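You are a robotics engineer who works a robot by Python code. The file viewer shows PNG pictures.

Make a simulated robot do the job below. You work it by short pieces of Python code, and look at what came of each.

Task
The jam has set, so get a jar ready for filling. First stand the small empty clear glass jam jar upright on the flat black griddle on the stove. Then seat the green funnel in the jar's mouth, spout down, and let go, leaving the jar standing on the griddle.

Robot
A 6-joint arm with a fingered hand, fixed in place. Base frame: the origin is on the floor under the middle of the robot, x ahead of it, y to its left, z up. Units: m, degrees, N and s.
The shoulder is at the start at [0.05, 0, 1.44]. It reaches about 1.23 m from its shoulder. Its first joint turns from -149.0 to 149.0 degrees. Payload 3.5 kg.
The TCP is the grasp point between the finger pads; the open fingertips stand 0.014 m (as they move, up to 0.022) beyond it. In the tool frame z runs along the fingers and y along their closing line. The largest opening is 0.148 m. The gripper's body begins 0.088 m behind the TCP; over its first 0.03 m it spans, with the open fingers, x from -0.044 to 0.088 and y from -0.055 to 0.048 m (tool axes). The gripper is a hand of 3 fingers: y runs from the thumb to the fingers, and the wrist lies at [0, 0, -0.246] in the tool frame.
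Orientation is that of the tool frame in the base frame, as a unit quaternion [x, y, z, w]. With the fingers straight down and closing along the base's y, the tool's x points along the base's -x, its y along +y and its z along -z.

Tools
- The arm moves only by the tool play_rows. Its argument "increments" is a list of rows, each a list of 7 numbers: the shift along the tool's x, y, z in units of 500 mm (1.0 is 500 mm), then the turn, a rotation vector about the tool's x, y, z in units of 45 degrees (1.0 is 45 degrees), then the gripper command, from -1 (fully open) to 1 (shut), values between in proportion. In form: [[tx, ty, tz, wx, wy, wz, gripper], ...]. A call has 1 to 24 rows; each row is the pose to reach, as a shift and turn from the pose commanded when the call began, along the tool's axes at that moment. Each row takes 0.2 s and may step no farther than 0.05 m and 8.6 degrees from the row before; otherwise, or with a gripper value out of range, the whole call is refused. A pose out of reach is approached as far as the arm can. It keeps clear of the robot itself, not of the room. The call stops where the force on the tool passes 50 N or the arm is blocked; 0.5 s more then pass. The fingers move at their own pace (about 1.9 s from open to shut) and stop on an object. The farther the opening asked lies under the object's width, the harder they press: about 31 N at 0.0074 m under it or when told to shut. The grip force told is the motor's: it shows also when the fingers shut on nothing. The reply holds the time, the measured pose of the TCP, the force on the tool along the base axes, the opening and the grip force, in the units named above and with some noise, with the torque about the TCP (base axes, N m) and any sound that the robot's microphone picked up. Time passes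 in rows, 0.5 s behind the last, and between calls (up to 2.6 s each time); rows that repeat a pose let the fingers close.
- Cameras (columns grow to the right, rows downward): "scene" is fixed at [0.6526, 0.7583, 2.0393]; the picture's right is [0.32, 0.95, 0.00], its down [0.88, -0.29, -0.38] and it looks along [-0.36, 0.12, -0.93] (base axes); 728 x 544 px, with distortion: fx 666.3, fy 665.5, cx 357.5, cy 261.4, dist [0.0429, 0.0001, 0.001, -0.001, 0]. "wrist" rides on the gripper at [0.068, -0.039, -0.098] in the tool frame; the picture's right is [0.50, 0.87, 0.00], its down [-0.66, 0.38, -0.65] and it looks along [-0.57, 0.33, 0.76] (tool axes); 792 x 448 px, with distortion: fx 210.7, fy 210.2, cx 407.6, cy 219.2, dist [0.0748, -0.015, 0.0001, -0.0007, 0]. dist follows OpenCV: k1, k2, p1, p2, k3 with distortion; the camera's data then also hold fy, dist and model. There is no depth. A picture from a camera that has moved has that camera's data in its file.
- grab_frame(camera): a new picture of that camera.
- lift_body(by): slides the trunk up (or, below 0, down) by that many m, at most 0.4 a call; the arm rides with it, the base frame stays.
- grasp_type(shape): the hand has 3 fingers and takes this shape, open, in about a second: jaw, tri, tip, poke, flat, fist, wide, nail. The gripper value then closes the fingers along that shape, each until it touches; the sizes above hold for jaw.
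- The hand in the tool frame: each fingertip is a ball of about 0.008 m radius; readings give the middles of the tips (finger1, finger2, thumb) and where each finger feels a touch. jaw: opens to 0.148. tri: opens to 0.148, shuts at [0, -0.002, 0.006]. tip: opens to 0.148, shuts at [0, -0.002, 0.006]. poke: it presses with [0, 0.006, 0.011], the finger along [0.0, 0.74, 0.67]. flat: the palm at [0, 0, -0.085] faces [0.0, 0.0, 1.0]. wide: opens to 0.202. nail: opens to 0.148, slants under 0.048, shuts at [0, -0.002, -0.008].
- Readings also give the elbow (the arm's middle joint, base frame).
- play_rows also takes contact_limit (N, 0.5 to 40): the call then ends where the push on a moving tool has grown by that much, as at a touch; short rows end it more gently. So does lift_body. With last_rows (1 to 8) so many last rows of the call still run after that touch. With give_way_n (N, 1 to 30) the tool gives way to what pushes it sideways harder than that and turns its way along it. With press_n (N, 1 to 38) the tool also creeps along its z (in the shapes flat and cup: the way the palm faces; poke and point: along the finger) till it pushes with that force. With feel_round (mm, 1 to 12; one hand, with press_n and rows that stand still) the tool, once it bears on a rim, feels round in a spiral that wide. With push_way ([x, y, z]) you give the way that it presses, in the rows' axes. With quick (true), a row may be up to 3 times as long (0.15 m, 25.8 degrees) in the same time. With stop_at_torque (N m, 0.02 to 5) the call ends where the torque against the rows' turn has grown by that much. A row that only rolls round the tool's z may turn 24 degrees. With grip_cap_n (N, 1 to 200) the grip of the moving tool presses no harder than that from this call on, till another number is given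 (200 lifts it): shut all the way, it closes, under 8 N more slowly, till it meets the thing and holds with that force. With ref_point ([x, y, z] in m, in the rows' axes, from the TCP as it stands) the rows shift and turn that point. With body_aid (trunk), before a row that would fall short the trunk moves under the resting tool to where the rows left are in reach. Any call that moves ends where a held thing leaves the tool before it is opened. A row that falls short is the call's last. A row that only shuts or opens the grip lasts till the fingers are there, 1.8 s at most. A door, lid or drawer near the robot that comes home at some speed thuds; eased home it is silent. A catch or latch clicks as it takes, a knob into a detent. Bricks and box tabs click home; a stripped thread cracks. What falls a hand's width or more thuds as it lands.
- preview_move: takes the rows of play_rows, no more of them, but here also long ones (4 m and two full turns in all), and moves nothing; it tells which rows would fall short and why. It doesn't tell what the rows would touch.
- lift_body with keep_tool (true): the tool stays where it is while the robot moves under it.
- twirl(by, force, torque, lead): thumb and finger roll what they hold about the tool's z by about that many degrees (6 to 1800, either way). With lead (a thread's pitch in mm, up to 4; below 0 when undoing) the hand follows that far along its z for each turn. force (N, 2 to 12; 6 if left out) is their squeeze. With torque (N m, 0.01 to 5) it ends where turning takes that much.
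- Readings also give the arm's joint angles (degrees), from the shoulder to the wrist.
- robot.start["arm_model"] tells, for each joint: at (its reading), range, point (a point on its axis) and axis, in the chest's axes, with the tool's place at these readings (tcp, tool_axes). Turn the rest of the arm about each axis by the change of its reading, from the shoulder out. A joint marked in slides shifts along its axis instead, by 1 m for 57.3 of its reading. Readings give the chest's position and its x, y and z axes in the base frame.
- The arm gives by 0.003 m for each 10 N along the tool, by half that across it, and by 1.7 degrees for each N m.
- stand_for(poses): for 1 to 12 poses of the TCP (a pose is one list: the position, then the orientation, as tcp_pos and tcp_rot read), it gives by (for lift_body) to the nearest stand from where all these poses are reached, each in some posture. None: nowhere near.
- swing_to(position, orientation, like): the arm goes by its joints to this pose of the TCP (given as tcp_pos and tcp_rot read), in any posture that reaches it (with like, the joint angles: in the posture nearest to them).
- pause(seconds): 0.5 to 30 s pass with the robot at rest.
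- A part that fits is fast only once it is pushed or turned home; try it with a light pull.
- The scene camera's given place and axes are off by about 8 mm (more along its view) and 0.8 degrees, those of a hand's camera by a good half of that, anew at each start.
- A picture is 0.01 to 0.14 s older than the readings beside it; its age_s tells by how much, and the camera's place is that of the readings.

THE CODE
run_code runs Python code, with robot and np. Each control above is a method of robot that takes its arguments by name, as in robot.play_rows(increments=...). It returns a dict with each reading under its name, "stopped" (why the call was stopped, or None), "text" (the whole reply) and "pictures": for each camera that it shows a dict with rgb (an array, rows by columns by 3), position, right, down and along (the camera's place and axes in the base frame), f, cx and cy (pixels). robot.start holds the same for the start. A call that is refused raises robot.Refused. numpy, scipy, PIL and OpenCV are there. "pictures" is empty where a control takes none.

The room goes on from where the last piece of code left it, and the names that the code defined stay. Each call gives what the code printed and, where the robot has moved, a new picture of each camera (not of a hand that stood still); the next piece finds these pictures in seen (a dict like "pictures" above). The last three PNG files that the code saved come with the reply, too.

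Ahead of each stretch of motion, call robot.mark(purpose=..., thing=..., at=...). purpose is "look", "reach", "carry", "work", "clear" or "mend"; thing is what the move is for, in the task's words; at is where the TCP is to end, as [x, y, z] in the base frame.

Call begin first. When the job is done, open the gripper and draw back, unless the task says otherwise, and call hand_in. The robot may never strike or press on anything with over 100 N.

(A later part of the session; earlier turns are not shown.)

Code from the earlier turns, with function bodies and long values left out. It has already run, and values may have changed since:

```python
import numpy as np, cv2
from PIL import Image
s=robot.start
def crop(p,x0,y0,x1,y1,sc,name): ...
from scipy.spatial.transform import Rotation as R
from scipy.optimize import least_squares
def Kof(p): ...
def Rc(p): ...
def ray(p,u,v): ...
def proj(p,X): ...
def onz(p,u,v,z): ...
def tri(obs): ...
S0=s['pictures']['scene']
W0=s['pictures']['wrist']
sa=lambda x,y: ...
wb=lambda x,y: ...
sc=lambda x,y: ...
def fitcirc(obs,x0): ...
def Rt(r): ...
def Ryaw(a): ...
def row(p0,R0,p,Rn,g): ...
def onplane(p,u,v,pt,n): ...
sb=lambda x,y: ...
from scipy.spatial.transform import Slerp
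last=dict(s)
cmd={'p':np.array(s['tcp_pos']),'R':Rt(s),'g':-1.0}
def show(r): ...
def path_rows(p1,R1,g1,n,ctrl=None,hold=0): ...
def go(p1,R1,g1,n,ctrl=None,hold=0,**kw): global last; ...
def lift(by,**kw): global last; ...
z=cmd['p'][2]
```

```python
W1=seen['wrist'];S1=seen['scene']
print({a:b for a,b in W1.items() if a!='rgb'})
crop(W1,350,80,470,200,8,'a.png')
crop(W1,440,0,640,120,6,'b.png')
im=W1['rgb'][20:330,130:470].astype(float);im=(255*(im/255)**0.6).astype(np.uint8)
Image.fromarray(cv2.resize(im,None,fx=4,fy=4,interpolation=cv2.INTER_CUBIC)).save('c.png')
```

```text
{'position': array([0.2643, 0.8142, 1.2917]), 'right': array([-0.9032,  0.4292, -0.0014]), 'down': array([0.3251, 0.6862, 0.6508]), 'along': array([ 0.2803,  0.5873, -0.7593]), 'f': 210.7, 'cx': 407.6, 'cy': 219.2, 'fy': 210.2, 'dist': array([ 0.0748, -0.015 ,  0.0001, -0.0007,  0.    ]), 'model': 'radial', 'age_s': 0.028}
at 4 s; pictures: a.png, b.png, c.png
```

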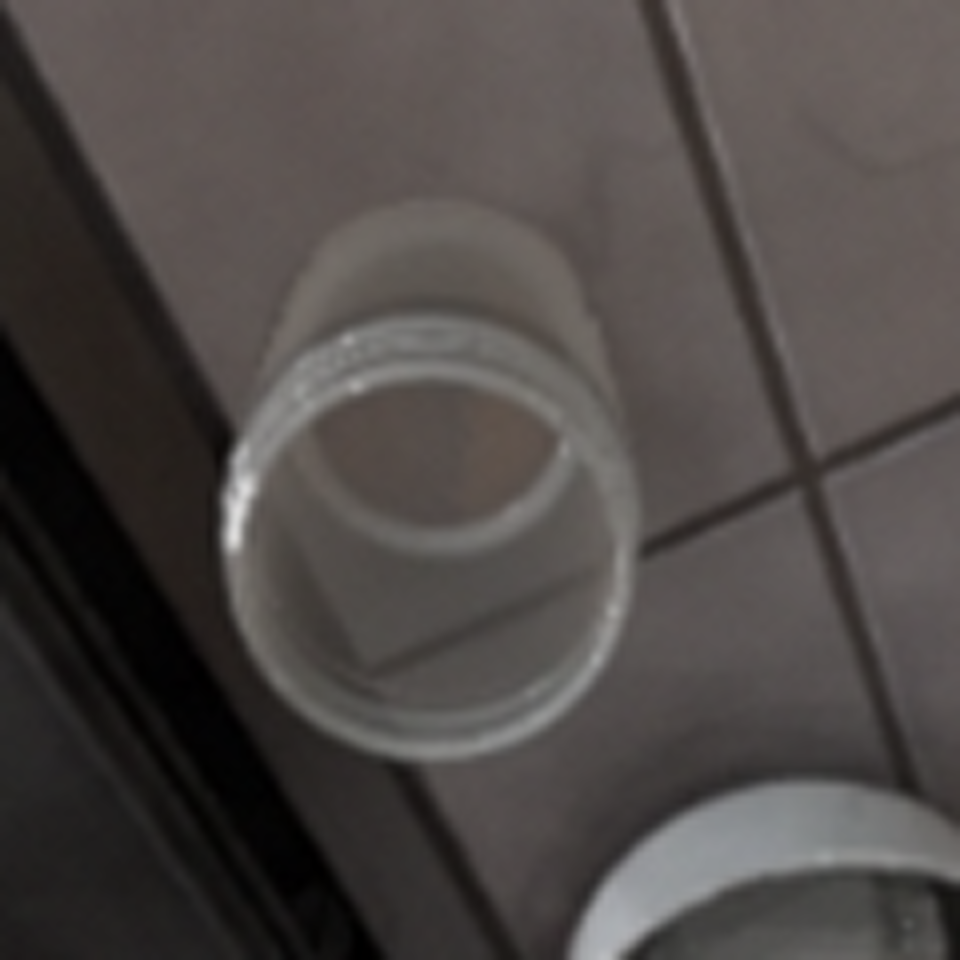

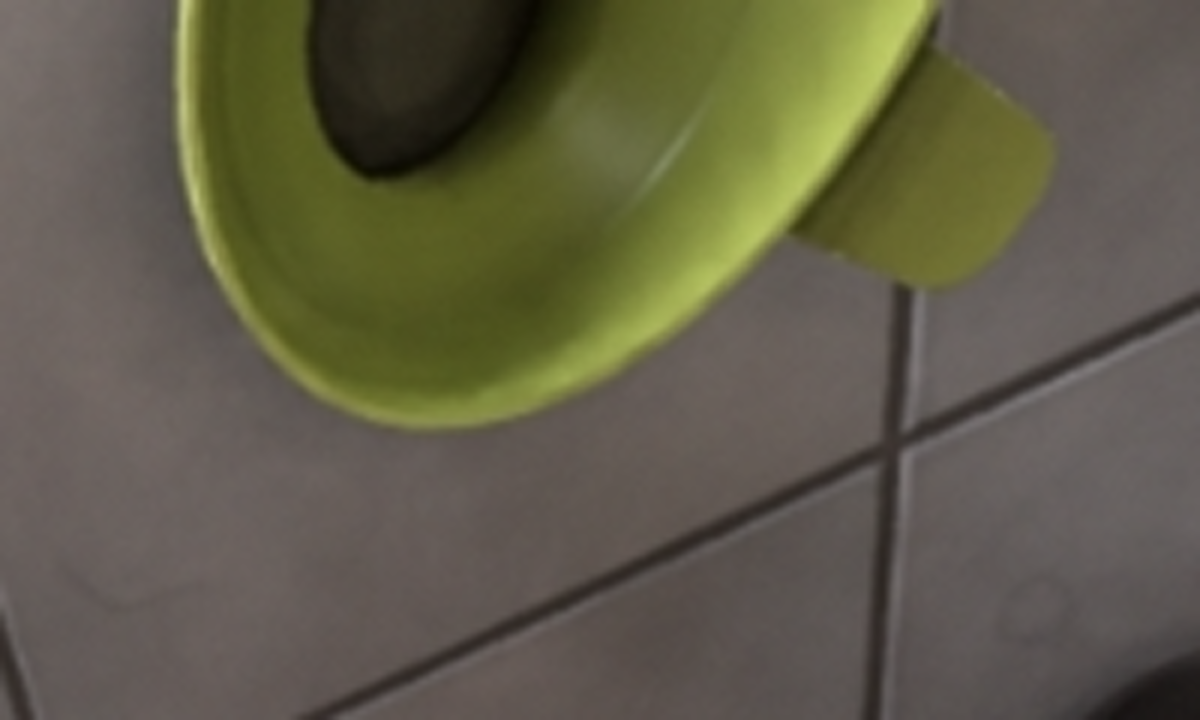

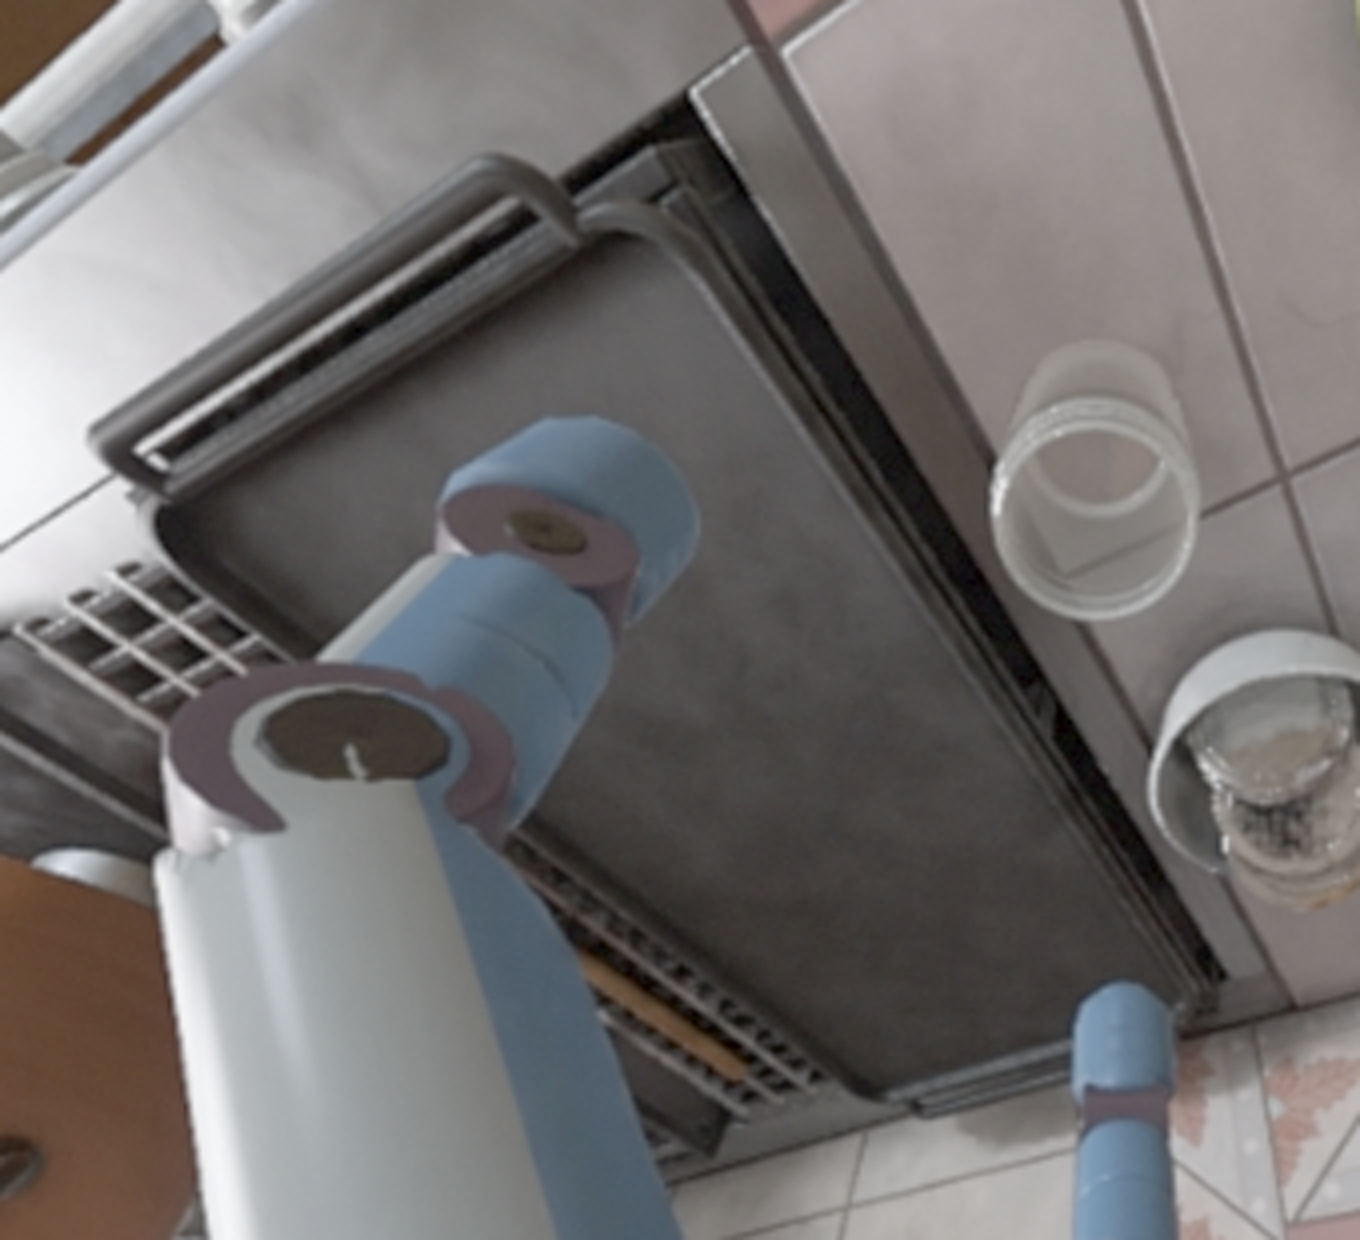

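```python
r1=last
def cropg(p,x0,y0,x1,y1,sc,name,gam=1.0,pts=None):
    im=p['rgb'][y0:y1,x0:x1].astype(float);im=(255*(im/255)**gam).astype(np.uint8)
    im=cv2.resize(im,None,fx=sc,fy=sc,interpolation=cv2.INTER_CUBIC)
    if pts is not None:
        for u,v in pts: cv2.circle(im,(int(round((u-x0+.5)*sc-.5)),int(round((v-y0+.5)*sc-.5))),2,(255,0,0),-1)
    Image.fromarray(im).save(name)
tips=lambda r:np.array(r['tcp_pos'])+Rt(r).apply(r['fingertips'])
cropg(S1,320,210,460,310,8,'a.png',1,proj(S1,tips(r1)))
cropg(S0,290,330,450,544,5,'b.png',0.55)
cropg(W1,200,90,620,330,3,'c.png',0.8,proj(W1,tips(r1)))
```

```text
at 4 s; pictures: a.png, b.png, c.png
```

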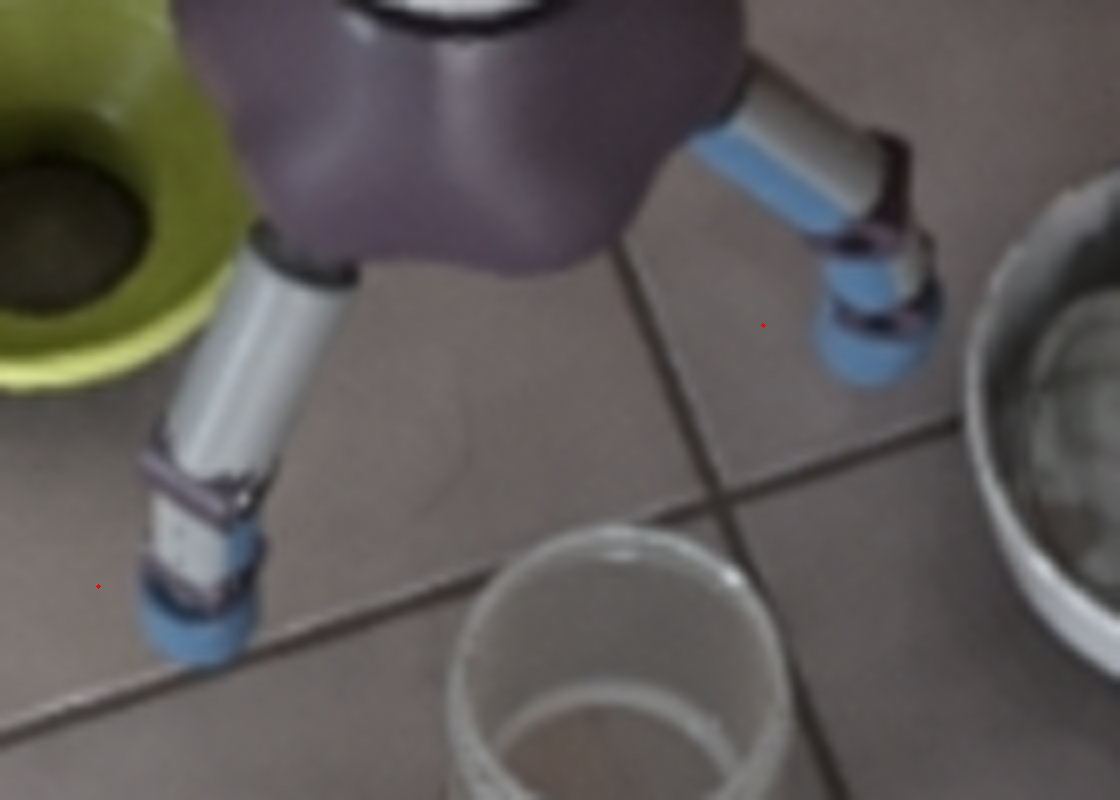

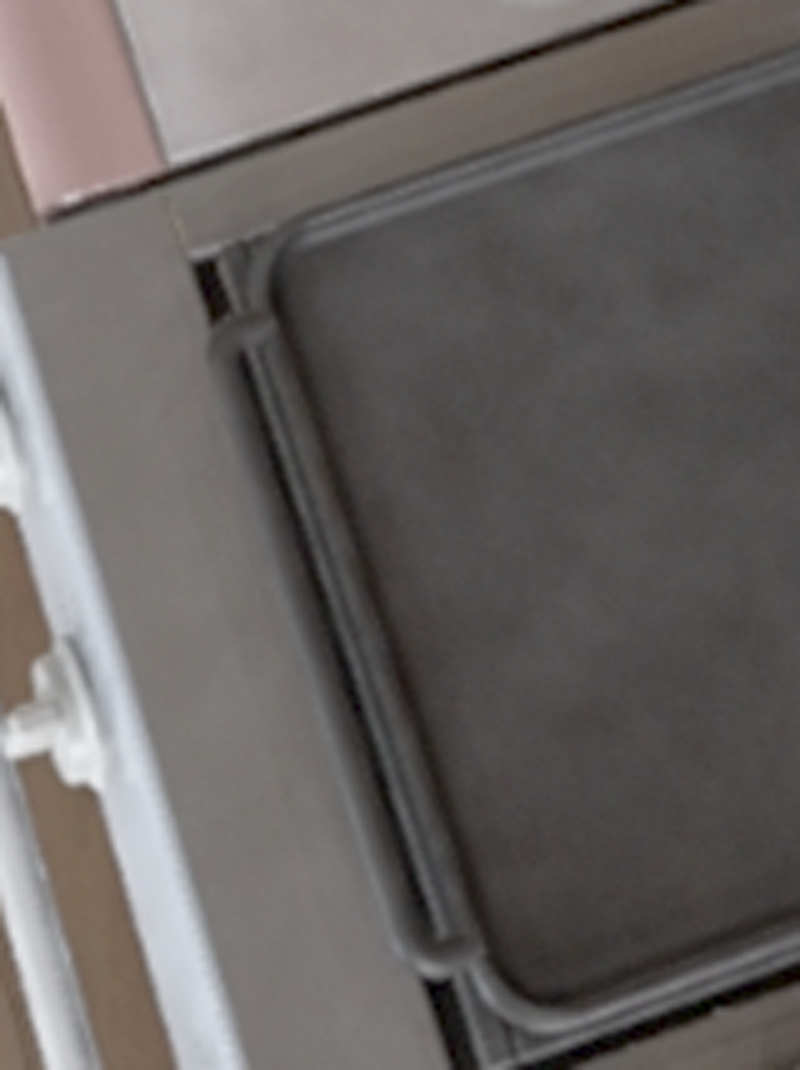

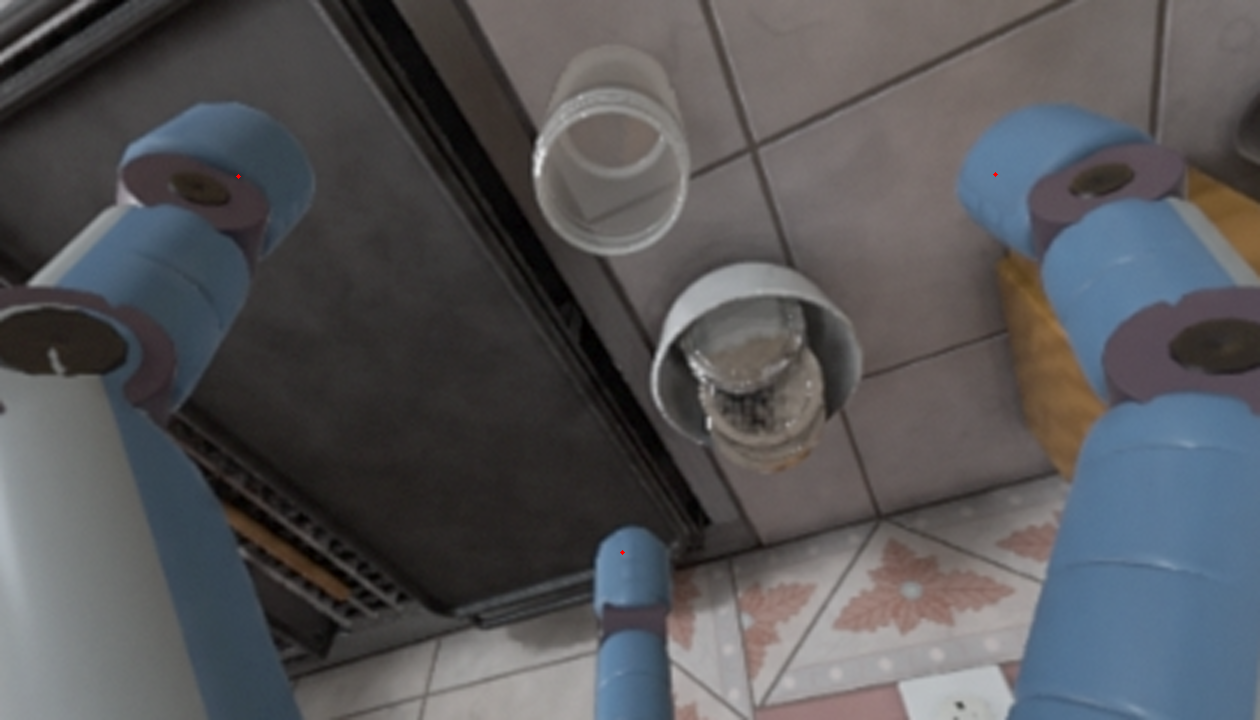

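```python
def C(x0,y0,sc): return lambda x,y:(x0+(x+.5)/sc-.5,y0+(y+.5)/sc-.5)
w1a=C(350,80,8);w1b=C(440,0,6);w1c=C(130,20,4);w1d=C(200,90,3);s1a=C(320,210,8);s0b=C(290,330,5);s0f=C(0,0,6)
def adj(p,x):
    q=dict(p);M=Rc(p);U,_,Vt=np.linalg.svd(M);M=U@Vt
    M2=M@R.from_rotvec(x[3:6]).as_matrix()
    q.update(position=np.array(p['position'])+M@x[:3],right=M2[:,0],down=M2[:,1],along=M2[:,2]);return q
views={'S':(S0,0),'W0':(W0,1),'W1':(W1,1)}
feat={ # name: (on counter?, obs)
'A':(1,{'S':sa(75,263),'W0':wb(520,45)}),
'B':(1,{'S':sa(232,737),'W0':wb(243,330)}),
'C':(1,{'S':sa(568,108),'W0':wb(888,222),'W1':w1b(892,447)}),
'D':(1,{'S':sa(752,565),'W1':w1a(808,476)}),
'E':(1,{'S':s0b(168,166),'W1':w1c(783,47)}),
'F':(1,{'S':sc(1193,424),'W1':w1d(878,516)}),
'G':(1,{'S':sc(860,652),'W1':w1a(368,678)}),
'rec':(0,{'S':s0b(190,260),'W1':w1c(690,92)}),
'htip':(0,{'S':sa(447,103),'W0':wb(824,315),'W1':w1b(1015,230)}),
}
known=[('S',tips(s)[2],s0f(172,712)),('S',tips(s)[1],s0f(712,800)),('S',tips(s)[0],s0f(607,372)),
       ('S',tips(r1)[2],s1a(197,618)),('S',tips(r1)[1],s1a(870,338)),('W1',tips(r1)[1],w1d(632,556))]
def bundle():
    names=list(feat)
    X0=[tri([(views[v][0],*uv) for v,uv in feat[n][1].items()])[0] for n in names]
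    def res(x):
        cams={k:adj(p,x[6*i:6*i+6]) for k,(p,i) in views.items()};r=[]
        for j,n in enumerate(names):
            X=x[13+3*j:16+3*j]
            for v,uv in feat[n][1].items(): r+=list((proj(cams[v],X)[0]-uv)/(0.6 if n!='htip' else 1.5))
            if feat[n][0]: r.append((X[2]-x[12])/0.0007)
        for v,X,uv in known: r+=list((proj(cams[v],X)[0]-uv)/1.5)
        r+=list(x[:3]/[.006,.006,.012])+list(x[3:6]/np.radians(.7))+list(x[6:9]/.003)+list(x[9:12]/np.radians(.4))
        return np.array(r)
    o=least_squares(res,np.r_[np.zeros(12),.905,np.ravel(X0)],x_scale=.01)
    print('rms',np.sqrt((o.fun**2).mean()).round(2),'scene',o.x[:3].round(4),np.degrees(o.x[3:6]).round(2),'wrist',o.x[6:9].round(4),np.degrees(o.x[9:12]).round(2),'counter',o.x[12].round(4))
    for j,n in enumerate(names): print(n,o.x[13+3*j:16+3*j].round(4))
    print(o.fun.round(1))
    return o.x[:6],o.x[6:12],o.x[12]
xs,xw,zc=bundle()
aS=adj(S0,xs);aW0=adj(W0,xw);aW1=adj(W1,xw)
fun_obs=lambda:[(adj(S0,xs),[sa(*q) for q in [(148,325),(488,320),(320,171),(318,493),(200,215),(440,212),(195,440),(445,432)]]),(adj(W0,xw),[wb(*q) for q in [(400,378),(714,360),(570,292),(540,472),(450,455),(660,435),(450,322)]]),(adj(W1,xw),[w1b(*q) for q in [(176,80),(200,235),(290,375),(430,431),(600,380),(780,238),(925,30)]])]
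print('funnel',fitcirc(fun_obs(),[.157,.86,.977,.06]))
print('jar',fitcirc([(aS,[sa(*q) for q in [(583,690),(794,688),(688,578),(688,785)]]),(aW0,[wb(*q) for q in [(366,672),(513,662),(440,708),(440,637)]]),(aW1,[w1a(*q) for q in [(226,560),(636,560),(432,760),(432,358),(290,705),(575,705)]])],[.334,.931,1.01,.034]))
print('jar base',fitcirc([(aS,[sa(*q) for q in [(685,858),(610,825),(765,820),(685,675)]]),(aW0,[wb(*q) for q in [(347,490),(400,455)]]),(aW1,[w1a(*q) for q in [(435,197),(330,240),(540,240),(435,556)]])],[.334,.931,.905,.034]))
for n,a,b in [('handle root L',s0b(270,335),w1c(578,232)),('handle root R',s0b(470,945),w1c(160,492)),('inner corner L',s0b(292,255),w1c(635,235)),('inner corner R',s0b(520,1000),w1c(170,525)),('handle corner L',s0b(225,345),w1c(490,170)),('handle corner R',s0b(412,955),w1c(100,440))]:
    print(n,tri([(aS,*a),(aW1,*b)]))
```

```text
rms 0.58 scene [-0.0027 -0.0027 -0.0176] [ 0.06 -1.    0.8 ] wrist [-0.0025  0.0005 -0.0008] [ 0.56 -0.04  0.11] counter 0.914
A [0.0534 0.7664 0.9139]
B [0.2566 0.7669 0.9141]
C [0.0531 0.9667 0.9139]
D [0.2559 0.9665 0.9139]
E [0.3631 0.7651 0.9137]
F [0.2568 1.3413 0.914 ]
G [0.3639 0.9649 0.9142]
rec [0.398  0.7613 0.9135]
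htip [0.0697 0.9149 0.9735]
[ 0.1 -0.2 -0.3  0.  -0.   0.3 -0.  -0.4 -0.5  0.2  0.1  0.2 -0.7  0.1
  0.5  0.3 -0.1 -0.5  0.   0.1  0.4 -0.1 -0.  -1.2 -0.9  0.2 -0.4  0.1
  0.4  0.6 -0.   0.   0.9  0.7  0.6 -1.1  0.4 -0.6  0.   0.1  0.3  0.5
  0.6 -0.  -0.   0.3 -0.1  0.1 -0.  -1.1  0.2 -1.1  0.4  1.4 -1.1 -0.7
  0.1 -0.2 -0.1 -0.5 -0.4 -1.5  0.1 -1.4  1.1 -0.8  0.2 -0.3  1.4 -0.1
  0.3]
funnel (array([0.1449, 0.8394, 0.9884, 0.061 ]), 0.62)
jar (array([0.3216, 0.9141, 1.0136, 0.0349]), 0.51)
jar base (array([0.3208, 0.9141, 0.9185, 0.0351]), 0.64)
handle root L (array([0.4402376 , 0.77850767, 0.95740237]), [0.0004, 0.0004])
handle root R (array([0.63633516, 0.77760611, 0.96687551]), [0.0007, 0.0007])
inner corner L (array([0.41951823, 0.79029388, 0.96886085]), [0.0035, 0.0035])
inner corner R (array([0.65553239, 0.78643482, 0.95914355]), [0.0012, 0.0012])
handle corner L (array([0.44172907, 0.7615822 , 0.97612783]), [0.0022, 0.0022])
handle corner R (array([0.63318519, 0.75932829, 0.96845967]), [0.0014, 0.0014])
at 4 s; pictures: none, as the robot has not moved
```

```python
robot.mark(purpose='reach',thing='small empty clear glass jam jar',at=[0.3215,0.914,0.987])
r=go([0.3212,0.914,cmd['p'][2]],Ryaw(35),-0.45,4)
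r=lift(0.987-cmd['p'][2])
```

```text
t: 5.9
tcp_pos: [0.3225, 0.9122, 1.1938]
tcp_rot: [-0.297, 0.955, -0.002, -0.001]
ft_force: [0.3, -0.4, -0.8]
ft_torque: [0.01, 0.01, -0.03]
grip_width: 0.0947
grip_force: 0.2
shape: jaw
fingertips: [[0.0421, 0.0245, 0.0058], [-0.0418, 0.0241, 0.0062], [-0.0004, -0.0549, 0.0067]]
joint angles: [-73.4, 0.0, 15.6, 13.8, 0.1, -90.2, -51.2]
elbow: [0.2967, 0.8207, 1.439]
joints allow a turn about the tool's z of: [220.0, -120.0]
trunk travel left (down, up): [-0.955, 0.015]
chest position: [0.0002, 0.0005, 1.438]
chest axes: [[1.0, 0.0, 0.0001], [0.0, 1.0, -0.0002], [-0.0001, 0.0002, 1.0]]
t: 9.1
tcp_pos: [0.3219, 0.9142, 0.9866]
tcp_rot: [-0.297, 0.955, -0.002, -0.001]
ft_force: [-0.3, 0.4, 0.1]
ft_torque: [0.02, 0.04, 0.01]
grip_width: 0.1054
grip_force: 0.1
shape: jaw
fingertips: [[0.0529, 0.0305, 0.0064], [-0.0532, 0.0309, 0.0069], [-0.0002, -0.0613, 0.0058]]
joint angles: [-73.4, 0.0, 15.6, 13.9, 0.1, -90.2, -51.2]
elbow: [0.2942, 0.8184, 1.2325]
trunk travel left (down, up): [-0.747, 0.223]
chest position: [-0.0002, 0.0011, 1.2328]
chest axes: [[1.0, 0.0, 0.0001], [0.0, 1.0, -0.0001], [-0.0001, 0.0001, 1.0]]
at 9 s; pictures: scene, wrist
```

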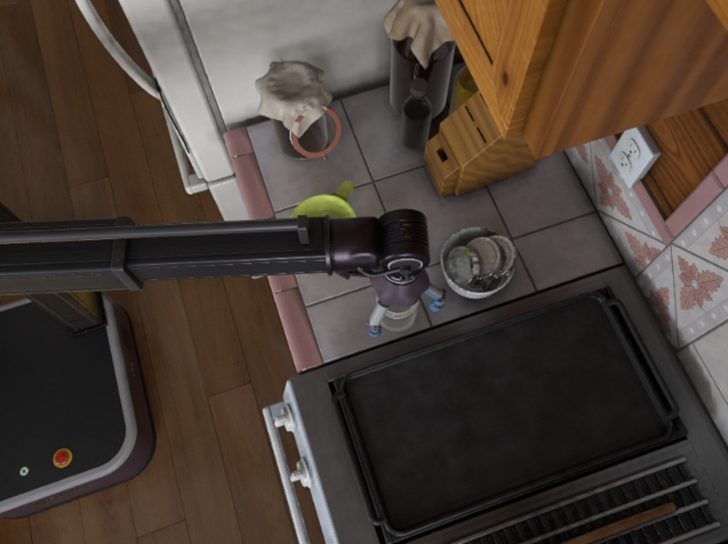

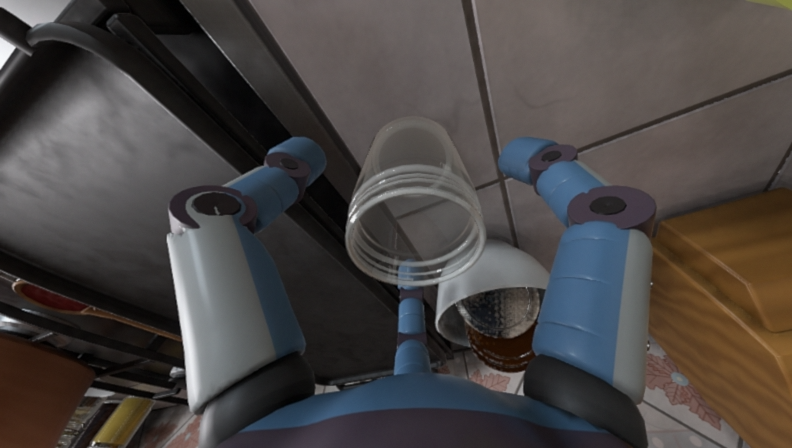

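```python
W2=seen['wrist'];S2=seen['scene'];r2=last
aW2=adj(W2,xw)
def circ(c,r,z,n=60):
    t=np.linspace(0,2*np.pi,n,endpoint=False);return np.c_[c[0]+r*np.cos(t),c[1]+r*np.sin(t),np.full(n,z)]
cropg(W2,320,95,530,305,5,'a.png',0.8,np.r_[proj(aW2,circ([.3216,.914],.0349,1.0136)),proj(aW2,circ([.3216,.914],.035,.916)),proj(aW2,np.array([[.2559,.9665,.914],[.3639,.9649,.914]]))])
cropg(W2,0,0,330,330,3,'b.png',0.6)
```

```text
at 9 s; pictures: a.png, b.png
```

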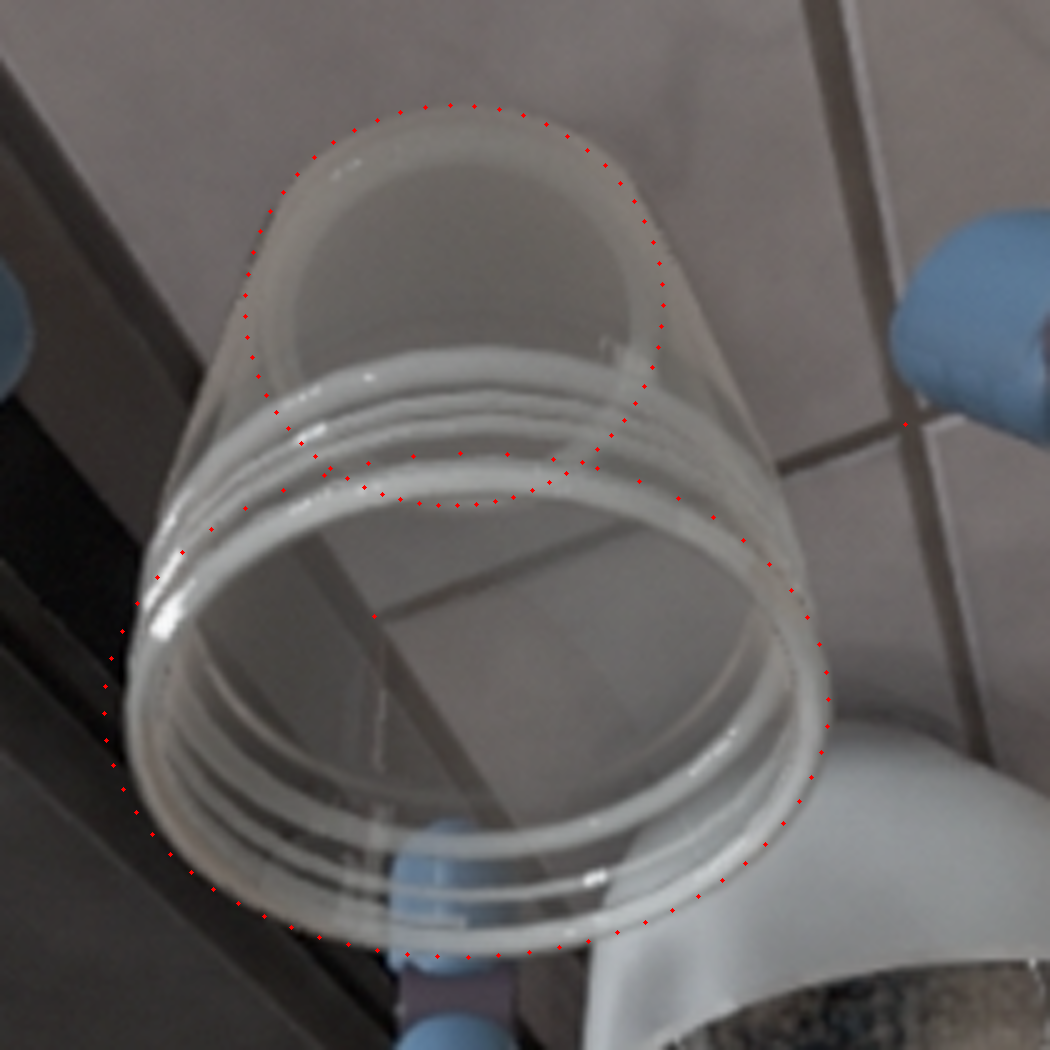

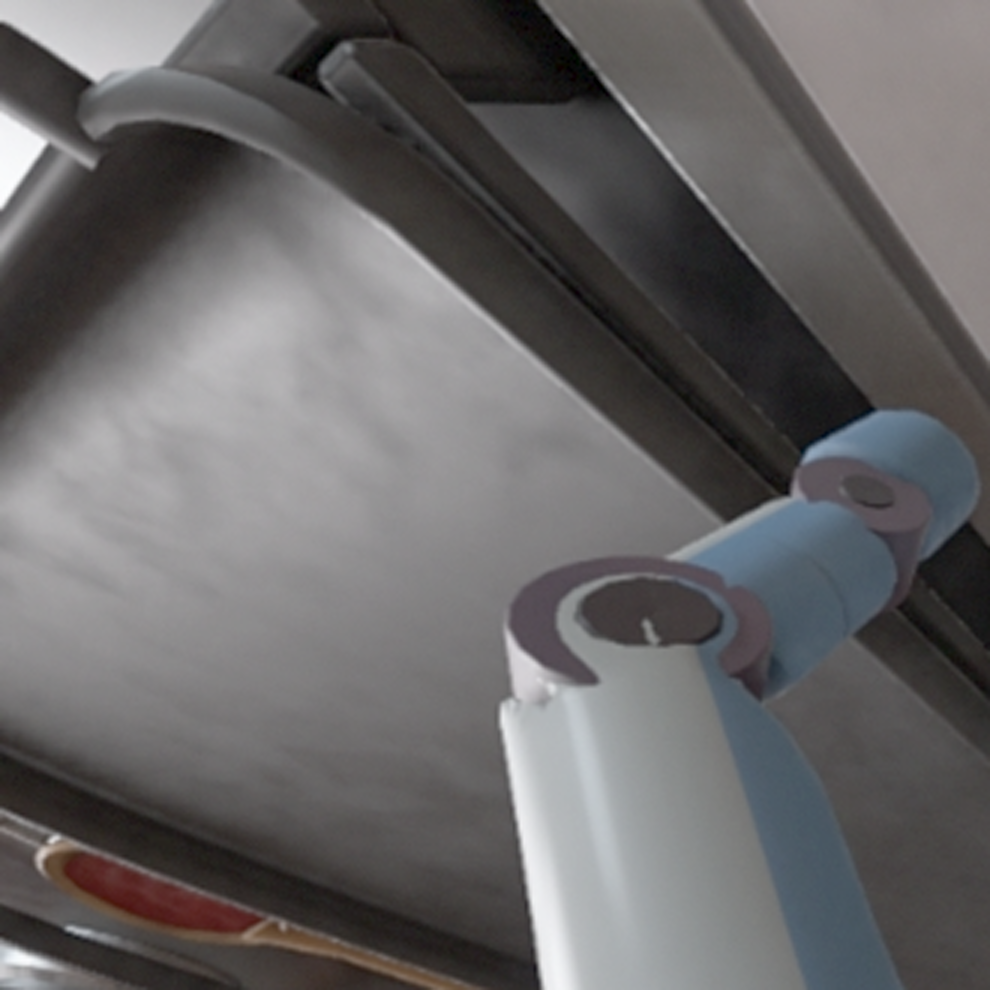

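```python
w2b=C(0,0,3)
print('griddle rim',tri([(aW2,*w2b(97,165)),(aW1,*w1c(578,245))]))
robot.mark(purpose='reach',thing='small empty clear glass jam jar',at=[0.3215,0.914,0.987])
r=robot.play_rows(increments=[[0,0,0,0,0,0,0.35]]*2,grip_cap_n=16);last=r;cmd['g']=0.35;show(r)
if 0.055<r['grip_width']<0.08 and r['grip_force']>5:
    robot.mark(purpose='carry',thing='small empty clear glass jam jar',at=[0.505,0.868,1.025])
    r=lift(0.08)
```

```text
griddle rim (array([0.43976954, 0.7814122 , 0.96384132]), [0.0003, 0.0003])
t: 10.8
tcp_pos: [0.3219, 0.9145, 0.9863]
tcp_rot: [-0.297, 0.955, -0.002, -0.001]
ft_force: [-0.1, -0.1, 0.8]
mean force: [0.02, 0.1, 0.03]
ft_torque: [0.0, 0.0, 0.04]
grip_width: 0.0646
grip_force: 15.8
shape: jaw
fingertips: [[0.034, 0.0178, 0.0065], [-0.0339, 0.0178, 0.0064], [-0.0002, -0.0417, 0.0062]]
touch: [[0.0292, 0.0164, 0.0063], [-0.0302, 0.0148, 0.0059], [0.0018, -0.0357, 0.0056]]
joint angles: [-73.4, 0.0, 15.6, 13.9, 0.1, -90.2, -51.2]
elbow: [0.2942, 0.8184, 1.2325]
joints allow a turn about the tool's z of: [220.0, -120.0]
trunk travel left (down, up): [-0.747, 0.223]
chest position: [-0.0001, 0.0013, 1.2327]
chest axes: [[1.0, 0.0, 0.0], [0.0, 1.0, -0.0004], [0.0, 0.0004, 1.0]]
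t: 12.3
tcp_pos: [0.3227, 0.9131, 1.0663]
tcp_rot: [-0.297, 0.955, -0.002, -0.001]
ft_force: [0.2, -0.6, -1.7]
ft_torque: [-0.01, 0.01, -0.01]
grip_width: 0.0641
grip_force: 15.9
shape: jaw
fingertips: [[0.0337, 0.0204, 0.006], [-0.0339, 0.0178, 0.0064], [0.0002, -0.0409, 0.0061]]
touch: [[0.0284, 0.017, 0.0054], [-0.0287, 0.0151, 0.0062], [0.0002, -0.0359, 0.0062]]
joint angles: [-73.4, 0.0, 15.6, 13.9, 0.1, -90.2, -51.2]
elbow: [0.294, 0.8195, 1.3114]
trunk travel left (down, up): [-0.827, 0.143]
chest position: [0.0009, 0.0012, 1.3128]
chest axes: [[1.0, 0.0, 0.0], [0.0, 1.0, -0.0004], [0.0, 0.0004, 1.0]]
at 12 s; pictures: scene, wrist
```

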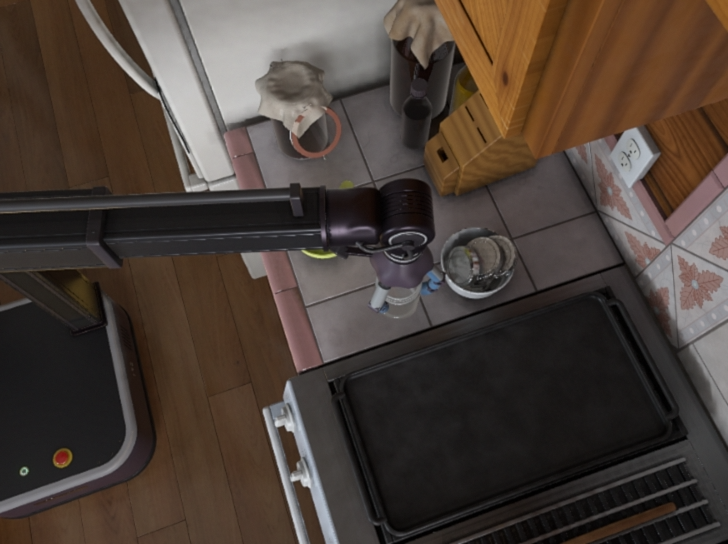

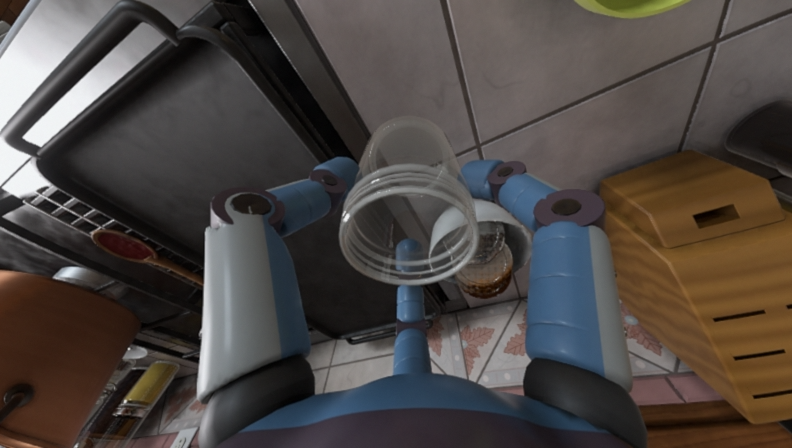

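```python
W3=seen['wrist'];r3=last
robot.mark(purpose='carry',thing='small empty clear glass jam jar',at=[0.507,0.868,1.02])
r=go([0.507,0.868,cmd['p'][2]],Ryaw(35),0.35,9)
if r and not r['stopped']:
    r=lift(-0.062,contact_limit=3)
```

```text
t: 14.7
tcp_pos: [0.508, 0.868, 1.0683]
tcp_rot: [-0.297, 0.955, -0.001, -0.002]
ft_force: [-0.7, -0.3, -1.0]
ft_torque: [0.01, -0.03, 0.02]
grip_width: 0.0641
grip_force: 15.7
shape: jaw
fingertips: [[0.0337, 0.0204, 0.006], [-0.0328, 0.0176, 0.0065], [-0.0001, -0.041, 0.0048]]
touch: [[0.0284, 0.0165, 0.0061], [-0.0288, 0.0159, 0.0064], [0.0002, -0.0361, 0.0047]]
joint angles: [-62.2, 0.0, 15.9, 15.1, 0.1, -90.2, -62.4]
elbow: [0.4621, 0.7795, 1.3133]
joints allow a turn about the tool's z of: [230.0, -110.0]
trunk travel left (down, up): [-0.827, 0.143]
chest position: [0.001, 0.001, 1.3128]
chest axes: [[1.0, 0.0, -0.0001], [0.0, 1.0, -0.0003], [0.0001, 0.0003, 1.0]]
t: 17.9
tcp_pos: [0.5076, 0.8683, 1.028]
tcp_rot: [-0.297, 0.955, -0.002, -0.001]
ft_force: [-1.0, 0.2, -0.6]
ft_torque: [-0.02, 0.0, 0.0]
grip_width: 0.0647
grip_force: 16.3
shape: jaw
fingertips: [[0.0336, 0.019, 0.0046], [-0.0342, 0.0183, 0.0047], [-0.0005, -0.0417, 0.0046]]
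touch: [[0.0279, 0.0162, 0.005], [-0.0295, 0.0149, 0.0049], [-0.0004, -0.0369, 0.0047]]
joint angles: [-62.2, 0.0, 15.9, 15.1, 0.0, -90.2, -62.5]
elbow: [0.4616, 0.7786, 1.2738]
trunk travel left (down, up): [-0.788, 0.182]
chest position: [0.0009, 0.0007, 1.2735]
chest axes: [[1.0, 0.0, -0.0003], [0.0, 1.0, -0.0008], [0.0003, 0.0008, 1.0]]
stopped: the force on the tool changed by as much as was asked; the commanded pose is now the measured one
at 18 s; pictures: scene, wrist
```

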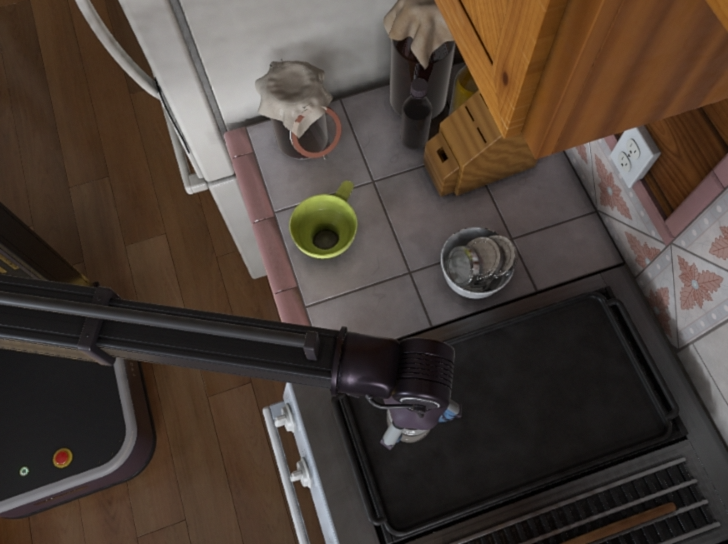

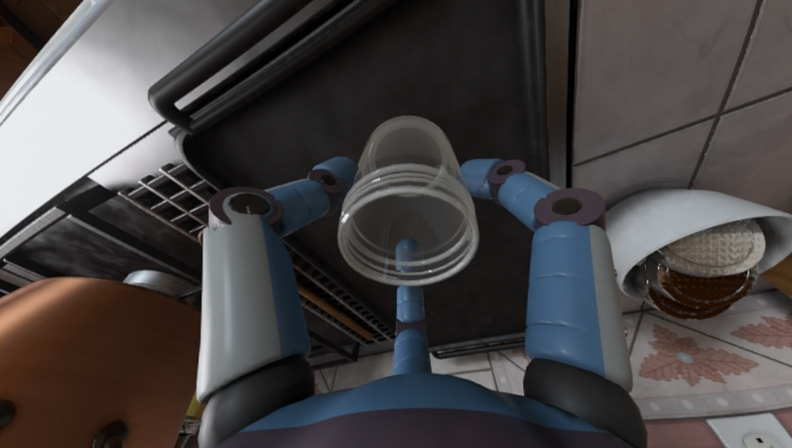

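```python
W4=seen['wrist'];r4=last
r=robot.pause(seconds=0.5);show(r)
aW4=adj(W4,xw)
w4=lambda x,y:(x,y)
cropg(W4,130,0,600,330,3,'a.png',0.6,np.r_[proj(aW4,circ([.5076,.8683],.035,.956)),proj(aW4,np.array([[.4398,.7814,.9638]]))])
```

```text
t: 18.4
tcp_pos: [0.5078, 0.8674, 1.0284]
tcp_rot: [-0.297, 0.955, -0.002, -0.001]
ft_force: [0.2, -0.1, -1.8]
mean force: [0.29, -0.11, -1.57]
ft_torque: [0.0, 0.01, 0.01]
grip_width: 0.0647
grip_force: 16.3
shape: jaw
fingertips: [[0.0336, 0.019, 0.0046], [-0.0342, 0.0183, 0.0047], [-0.0005, -0.0417, 0.0046]]
touch: [[0.0281, 0.0169, 0.005], [-0.0289, 0.0145, 0.0047], [-0.0002, -0.0366, 0.0056]]
joint angles: [-62.2, 0.0, 15.9, 15.1, 0.0, -90.2, -62.4]
elbow: [0.4616, 0.7786, 1.2738]
trunk travel left (down, up): [-0.788, 0.182]
chest position: [-0.0004, 0.0003, 1.2733]
chest axes: [[1.0, 0.0, 0.0], [0.0, 1.0, -0.0002], [0.0, 0.0002, 1.0]]
at 18 s; pictures: scene, wrist, a.png
```

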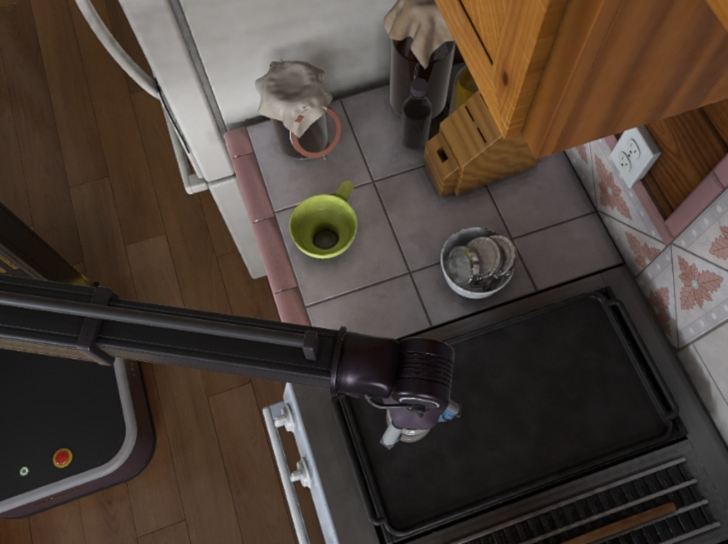

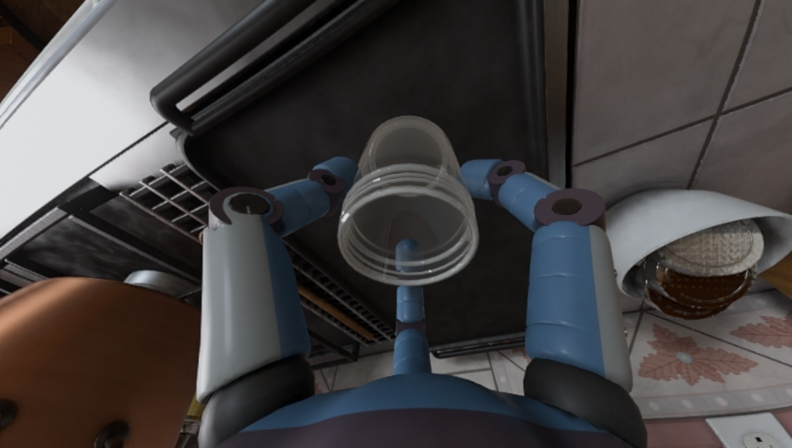

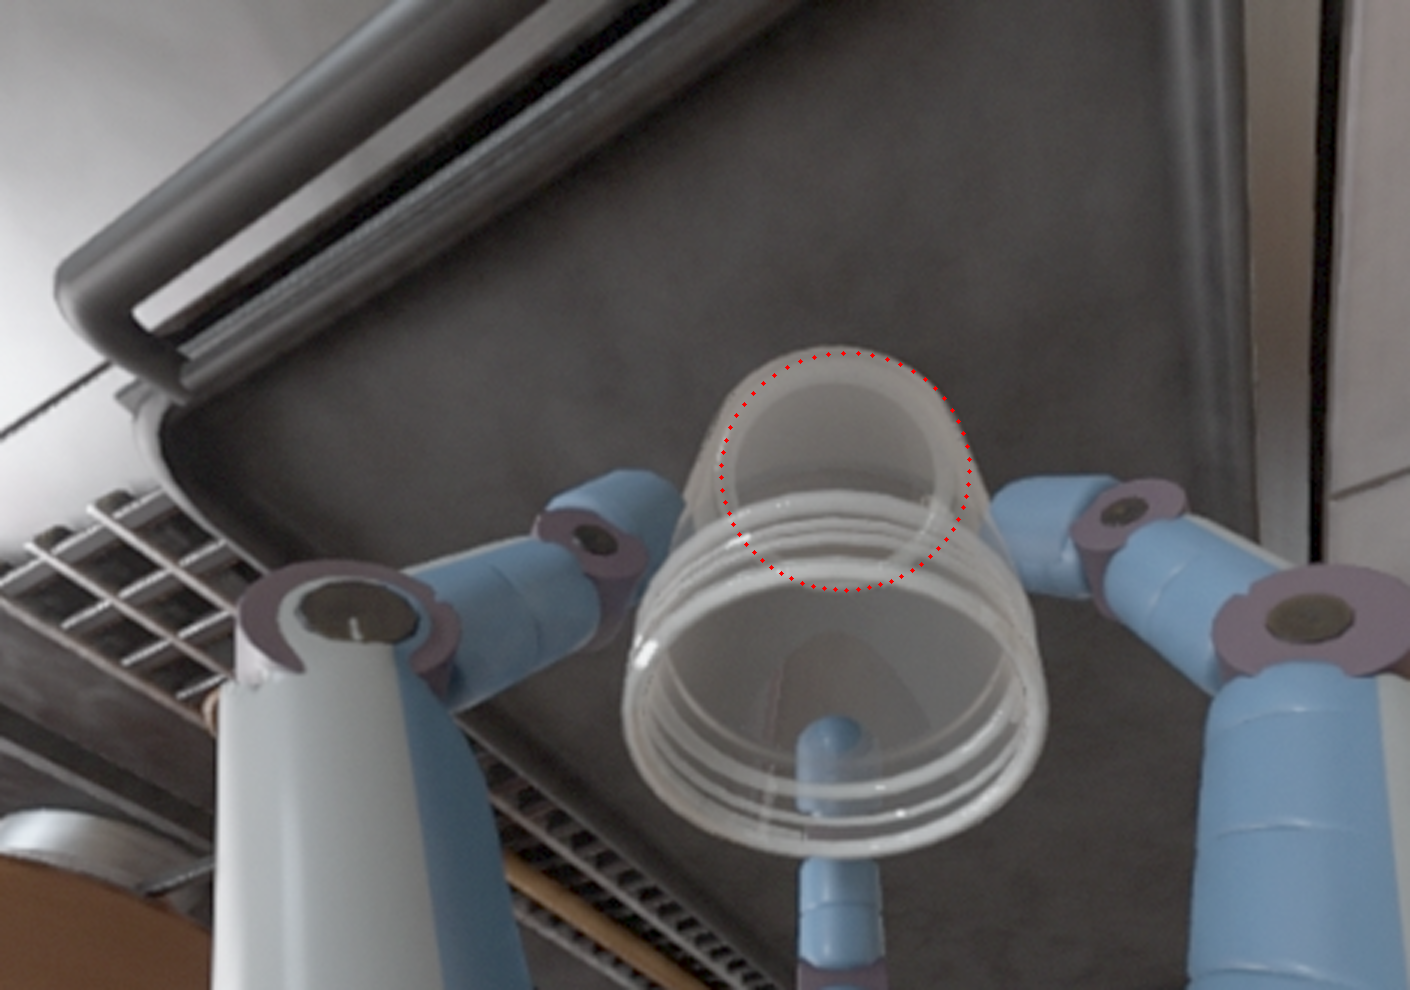

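```python
aW3=adj(W3,xw)
def ortho(p,x0,x1,y0,y1,z,st=0.001):
    X,Y=np.meshgrid(np.arange(x0,x1,st),np.arange(y0,y1,st));P=proj(p,np.c_[X.ravel(),Y.ravel(),np.full(X.size,z)]).astype(np.float32)
    g=p['rgb'].astype(np.float32).mean(2)
    return cv2.remap(g,P[:,0].reshape(X.shape),P[:,1].reshape(X.shape),cv2.INTER_LINEAR)
def bp(a):
    a=np.log(a+1);d=cv2.GaussianBlur(a,(0,0),1.5)-cv2.GaussianBlur(a,(0,0),6);d=d[6:-6,6:-6];return (d-d.mean())/d.std()
for nm,pa,pb in [('W3-W4',aW3,aW4),('W2-W4',aW2,aW4),('W2-W3',aW2,aW3)]:
    print(nm,[(round(z,3),round(float((bp(ortho(pa,.44,.52,.80,.855,z))*bp(ortho(pb,.44,.52,.80,.855,z))).mean()),2)) for z in np.arange(.944,.964,.001)])
```

```text
W3-W4 [(np.float64(0.944), -0.01), (np.float64(0.945), -0.01), (np.float64(0.946), -0.02), (np.float64(0.947), -0.02), (np.float64(0.948), -0.03), (np.float64(0.949), -0.03), (np.float64(0.95), -0.03), (np.float64(0.951), -0.03), (np.float64(0.952), -0.02), (np.float64(0.953), -0.02), (np.float64(0.954), -0.01), (np.float64(0.955), 0.01), (np.float64(0.956), 0.02), (np.float64(0.957), 0.03), (np.float64(0.958), 0.04), (np.float64(0.959), 0.05), (np.float64(0.96), 0.06), (np.float64(0.961), 0.06), (np.float64(0.962), 0.06), (np.float64(0.963), 0.07), (np.float64(0.964), 0.07)]
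W2-W4 [(np.float64(0.944), -0.03), (np.float64(0.945), -0.03), (np.float64(0.946), -0.03), (np.float64(0.947), -0.05), (np.float64(0.948), -0.07), (np.float64(0.949), -0.1), (np.float64(0.95), -0.13), (np.float64(0.951), -0.15), (np.float64(0.952), -0.17), (np.float64(0.953), -0.17), (np.float64(0.954), -0.17), (np.float64(0.955), -0.15), (np.float64(0.956), -0.13), (np.float64(0.957), -0.11), (np.float64(0.958), -0.1), (np.float64(0.959), -0.09), (np.float64(0.96), -0.09), (np.float64(0.961), -0.08), (np.float64(0.962), -0.09), (np.float64(0.963), -0.1), (np.float64(0.964), -0.1)]
W2-W3 [(np.float64(0.944), 0.43), (np.float64(0.945), 0.5), (np.float64(0.946), 0.56), (np.float64(0.947), 0.62), (np.float64(0.948), 0.67), (np.float64(0.949), 0.7), (np.float64(0.95), 0.72), (np.float64(0.951), 0.73), (np.float64(0.952), 0.72), (np.float64(0.953), 0.68), (np.float64(0.954), 0.63), (np.float64(0.955), 0.58), (np.float64(0.956), 0.51), (np.float64(0.957), 0.43), (np.float64(0.958), 0.34), (np.float64(0.959), 0.25), (np.float64(0.96), 0.17), (np.float64(0.961), 0.08), (np.float64(0.962), 0.01), (np.float64(0.963), -0.05), (np.float64(0.964), -0.09)]
at 18 s; pictures: none, as the robot has not moved
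```

```python
robot.mark(purpose='carry',thing='small empty clear glass jam jar',at=[0.507,0.868,1.025])
r=lift(-0.004,contact_limit=5)
```

```text
t: 19.5
tcp_pos: [0.5079, 0.8677, 1.0281]
tcp_rot: [-0.297, 0.955, -0.002, -0.001]
ft_force: [0.7, -0.2, -2.0]
ft_torque: [0.01, 0.0, 0.03]
grip_width: 0.0647
grip_force: 16.3
shape: jaw
fingertips: [[0.0319, 0.019, 0.0056], [-0.0342, 0.0183, 0.0047], [-0.0001, -0.0413, 0.0045]]
touch: [[0.0282, 0.0171, 0.0043], [-0.0296, 0.0143, 0.0049], [0.0001, -0.0359, 0.0053]]
joint angles: [-62.2, 0.0, 15.9, 15.1, 0.0, -90.2, -62.4]
elbow: [0.4617, 0.7838, 1.2727]
trunk travel left (down, up): [-0.788, 0.182]
chest position: [-0.0004, 0.0004, 1.2731]
chest axes: [[1.0, 0.0, 0.0], [0.0, 1.0, -0.0003], [0.0, 0.0003, 1.0]]
stopped: the force on the tool changed by as much as was asked; the commanded pose is now the measured one
at 19 s; pictures: scene, wrist
```

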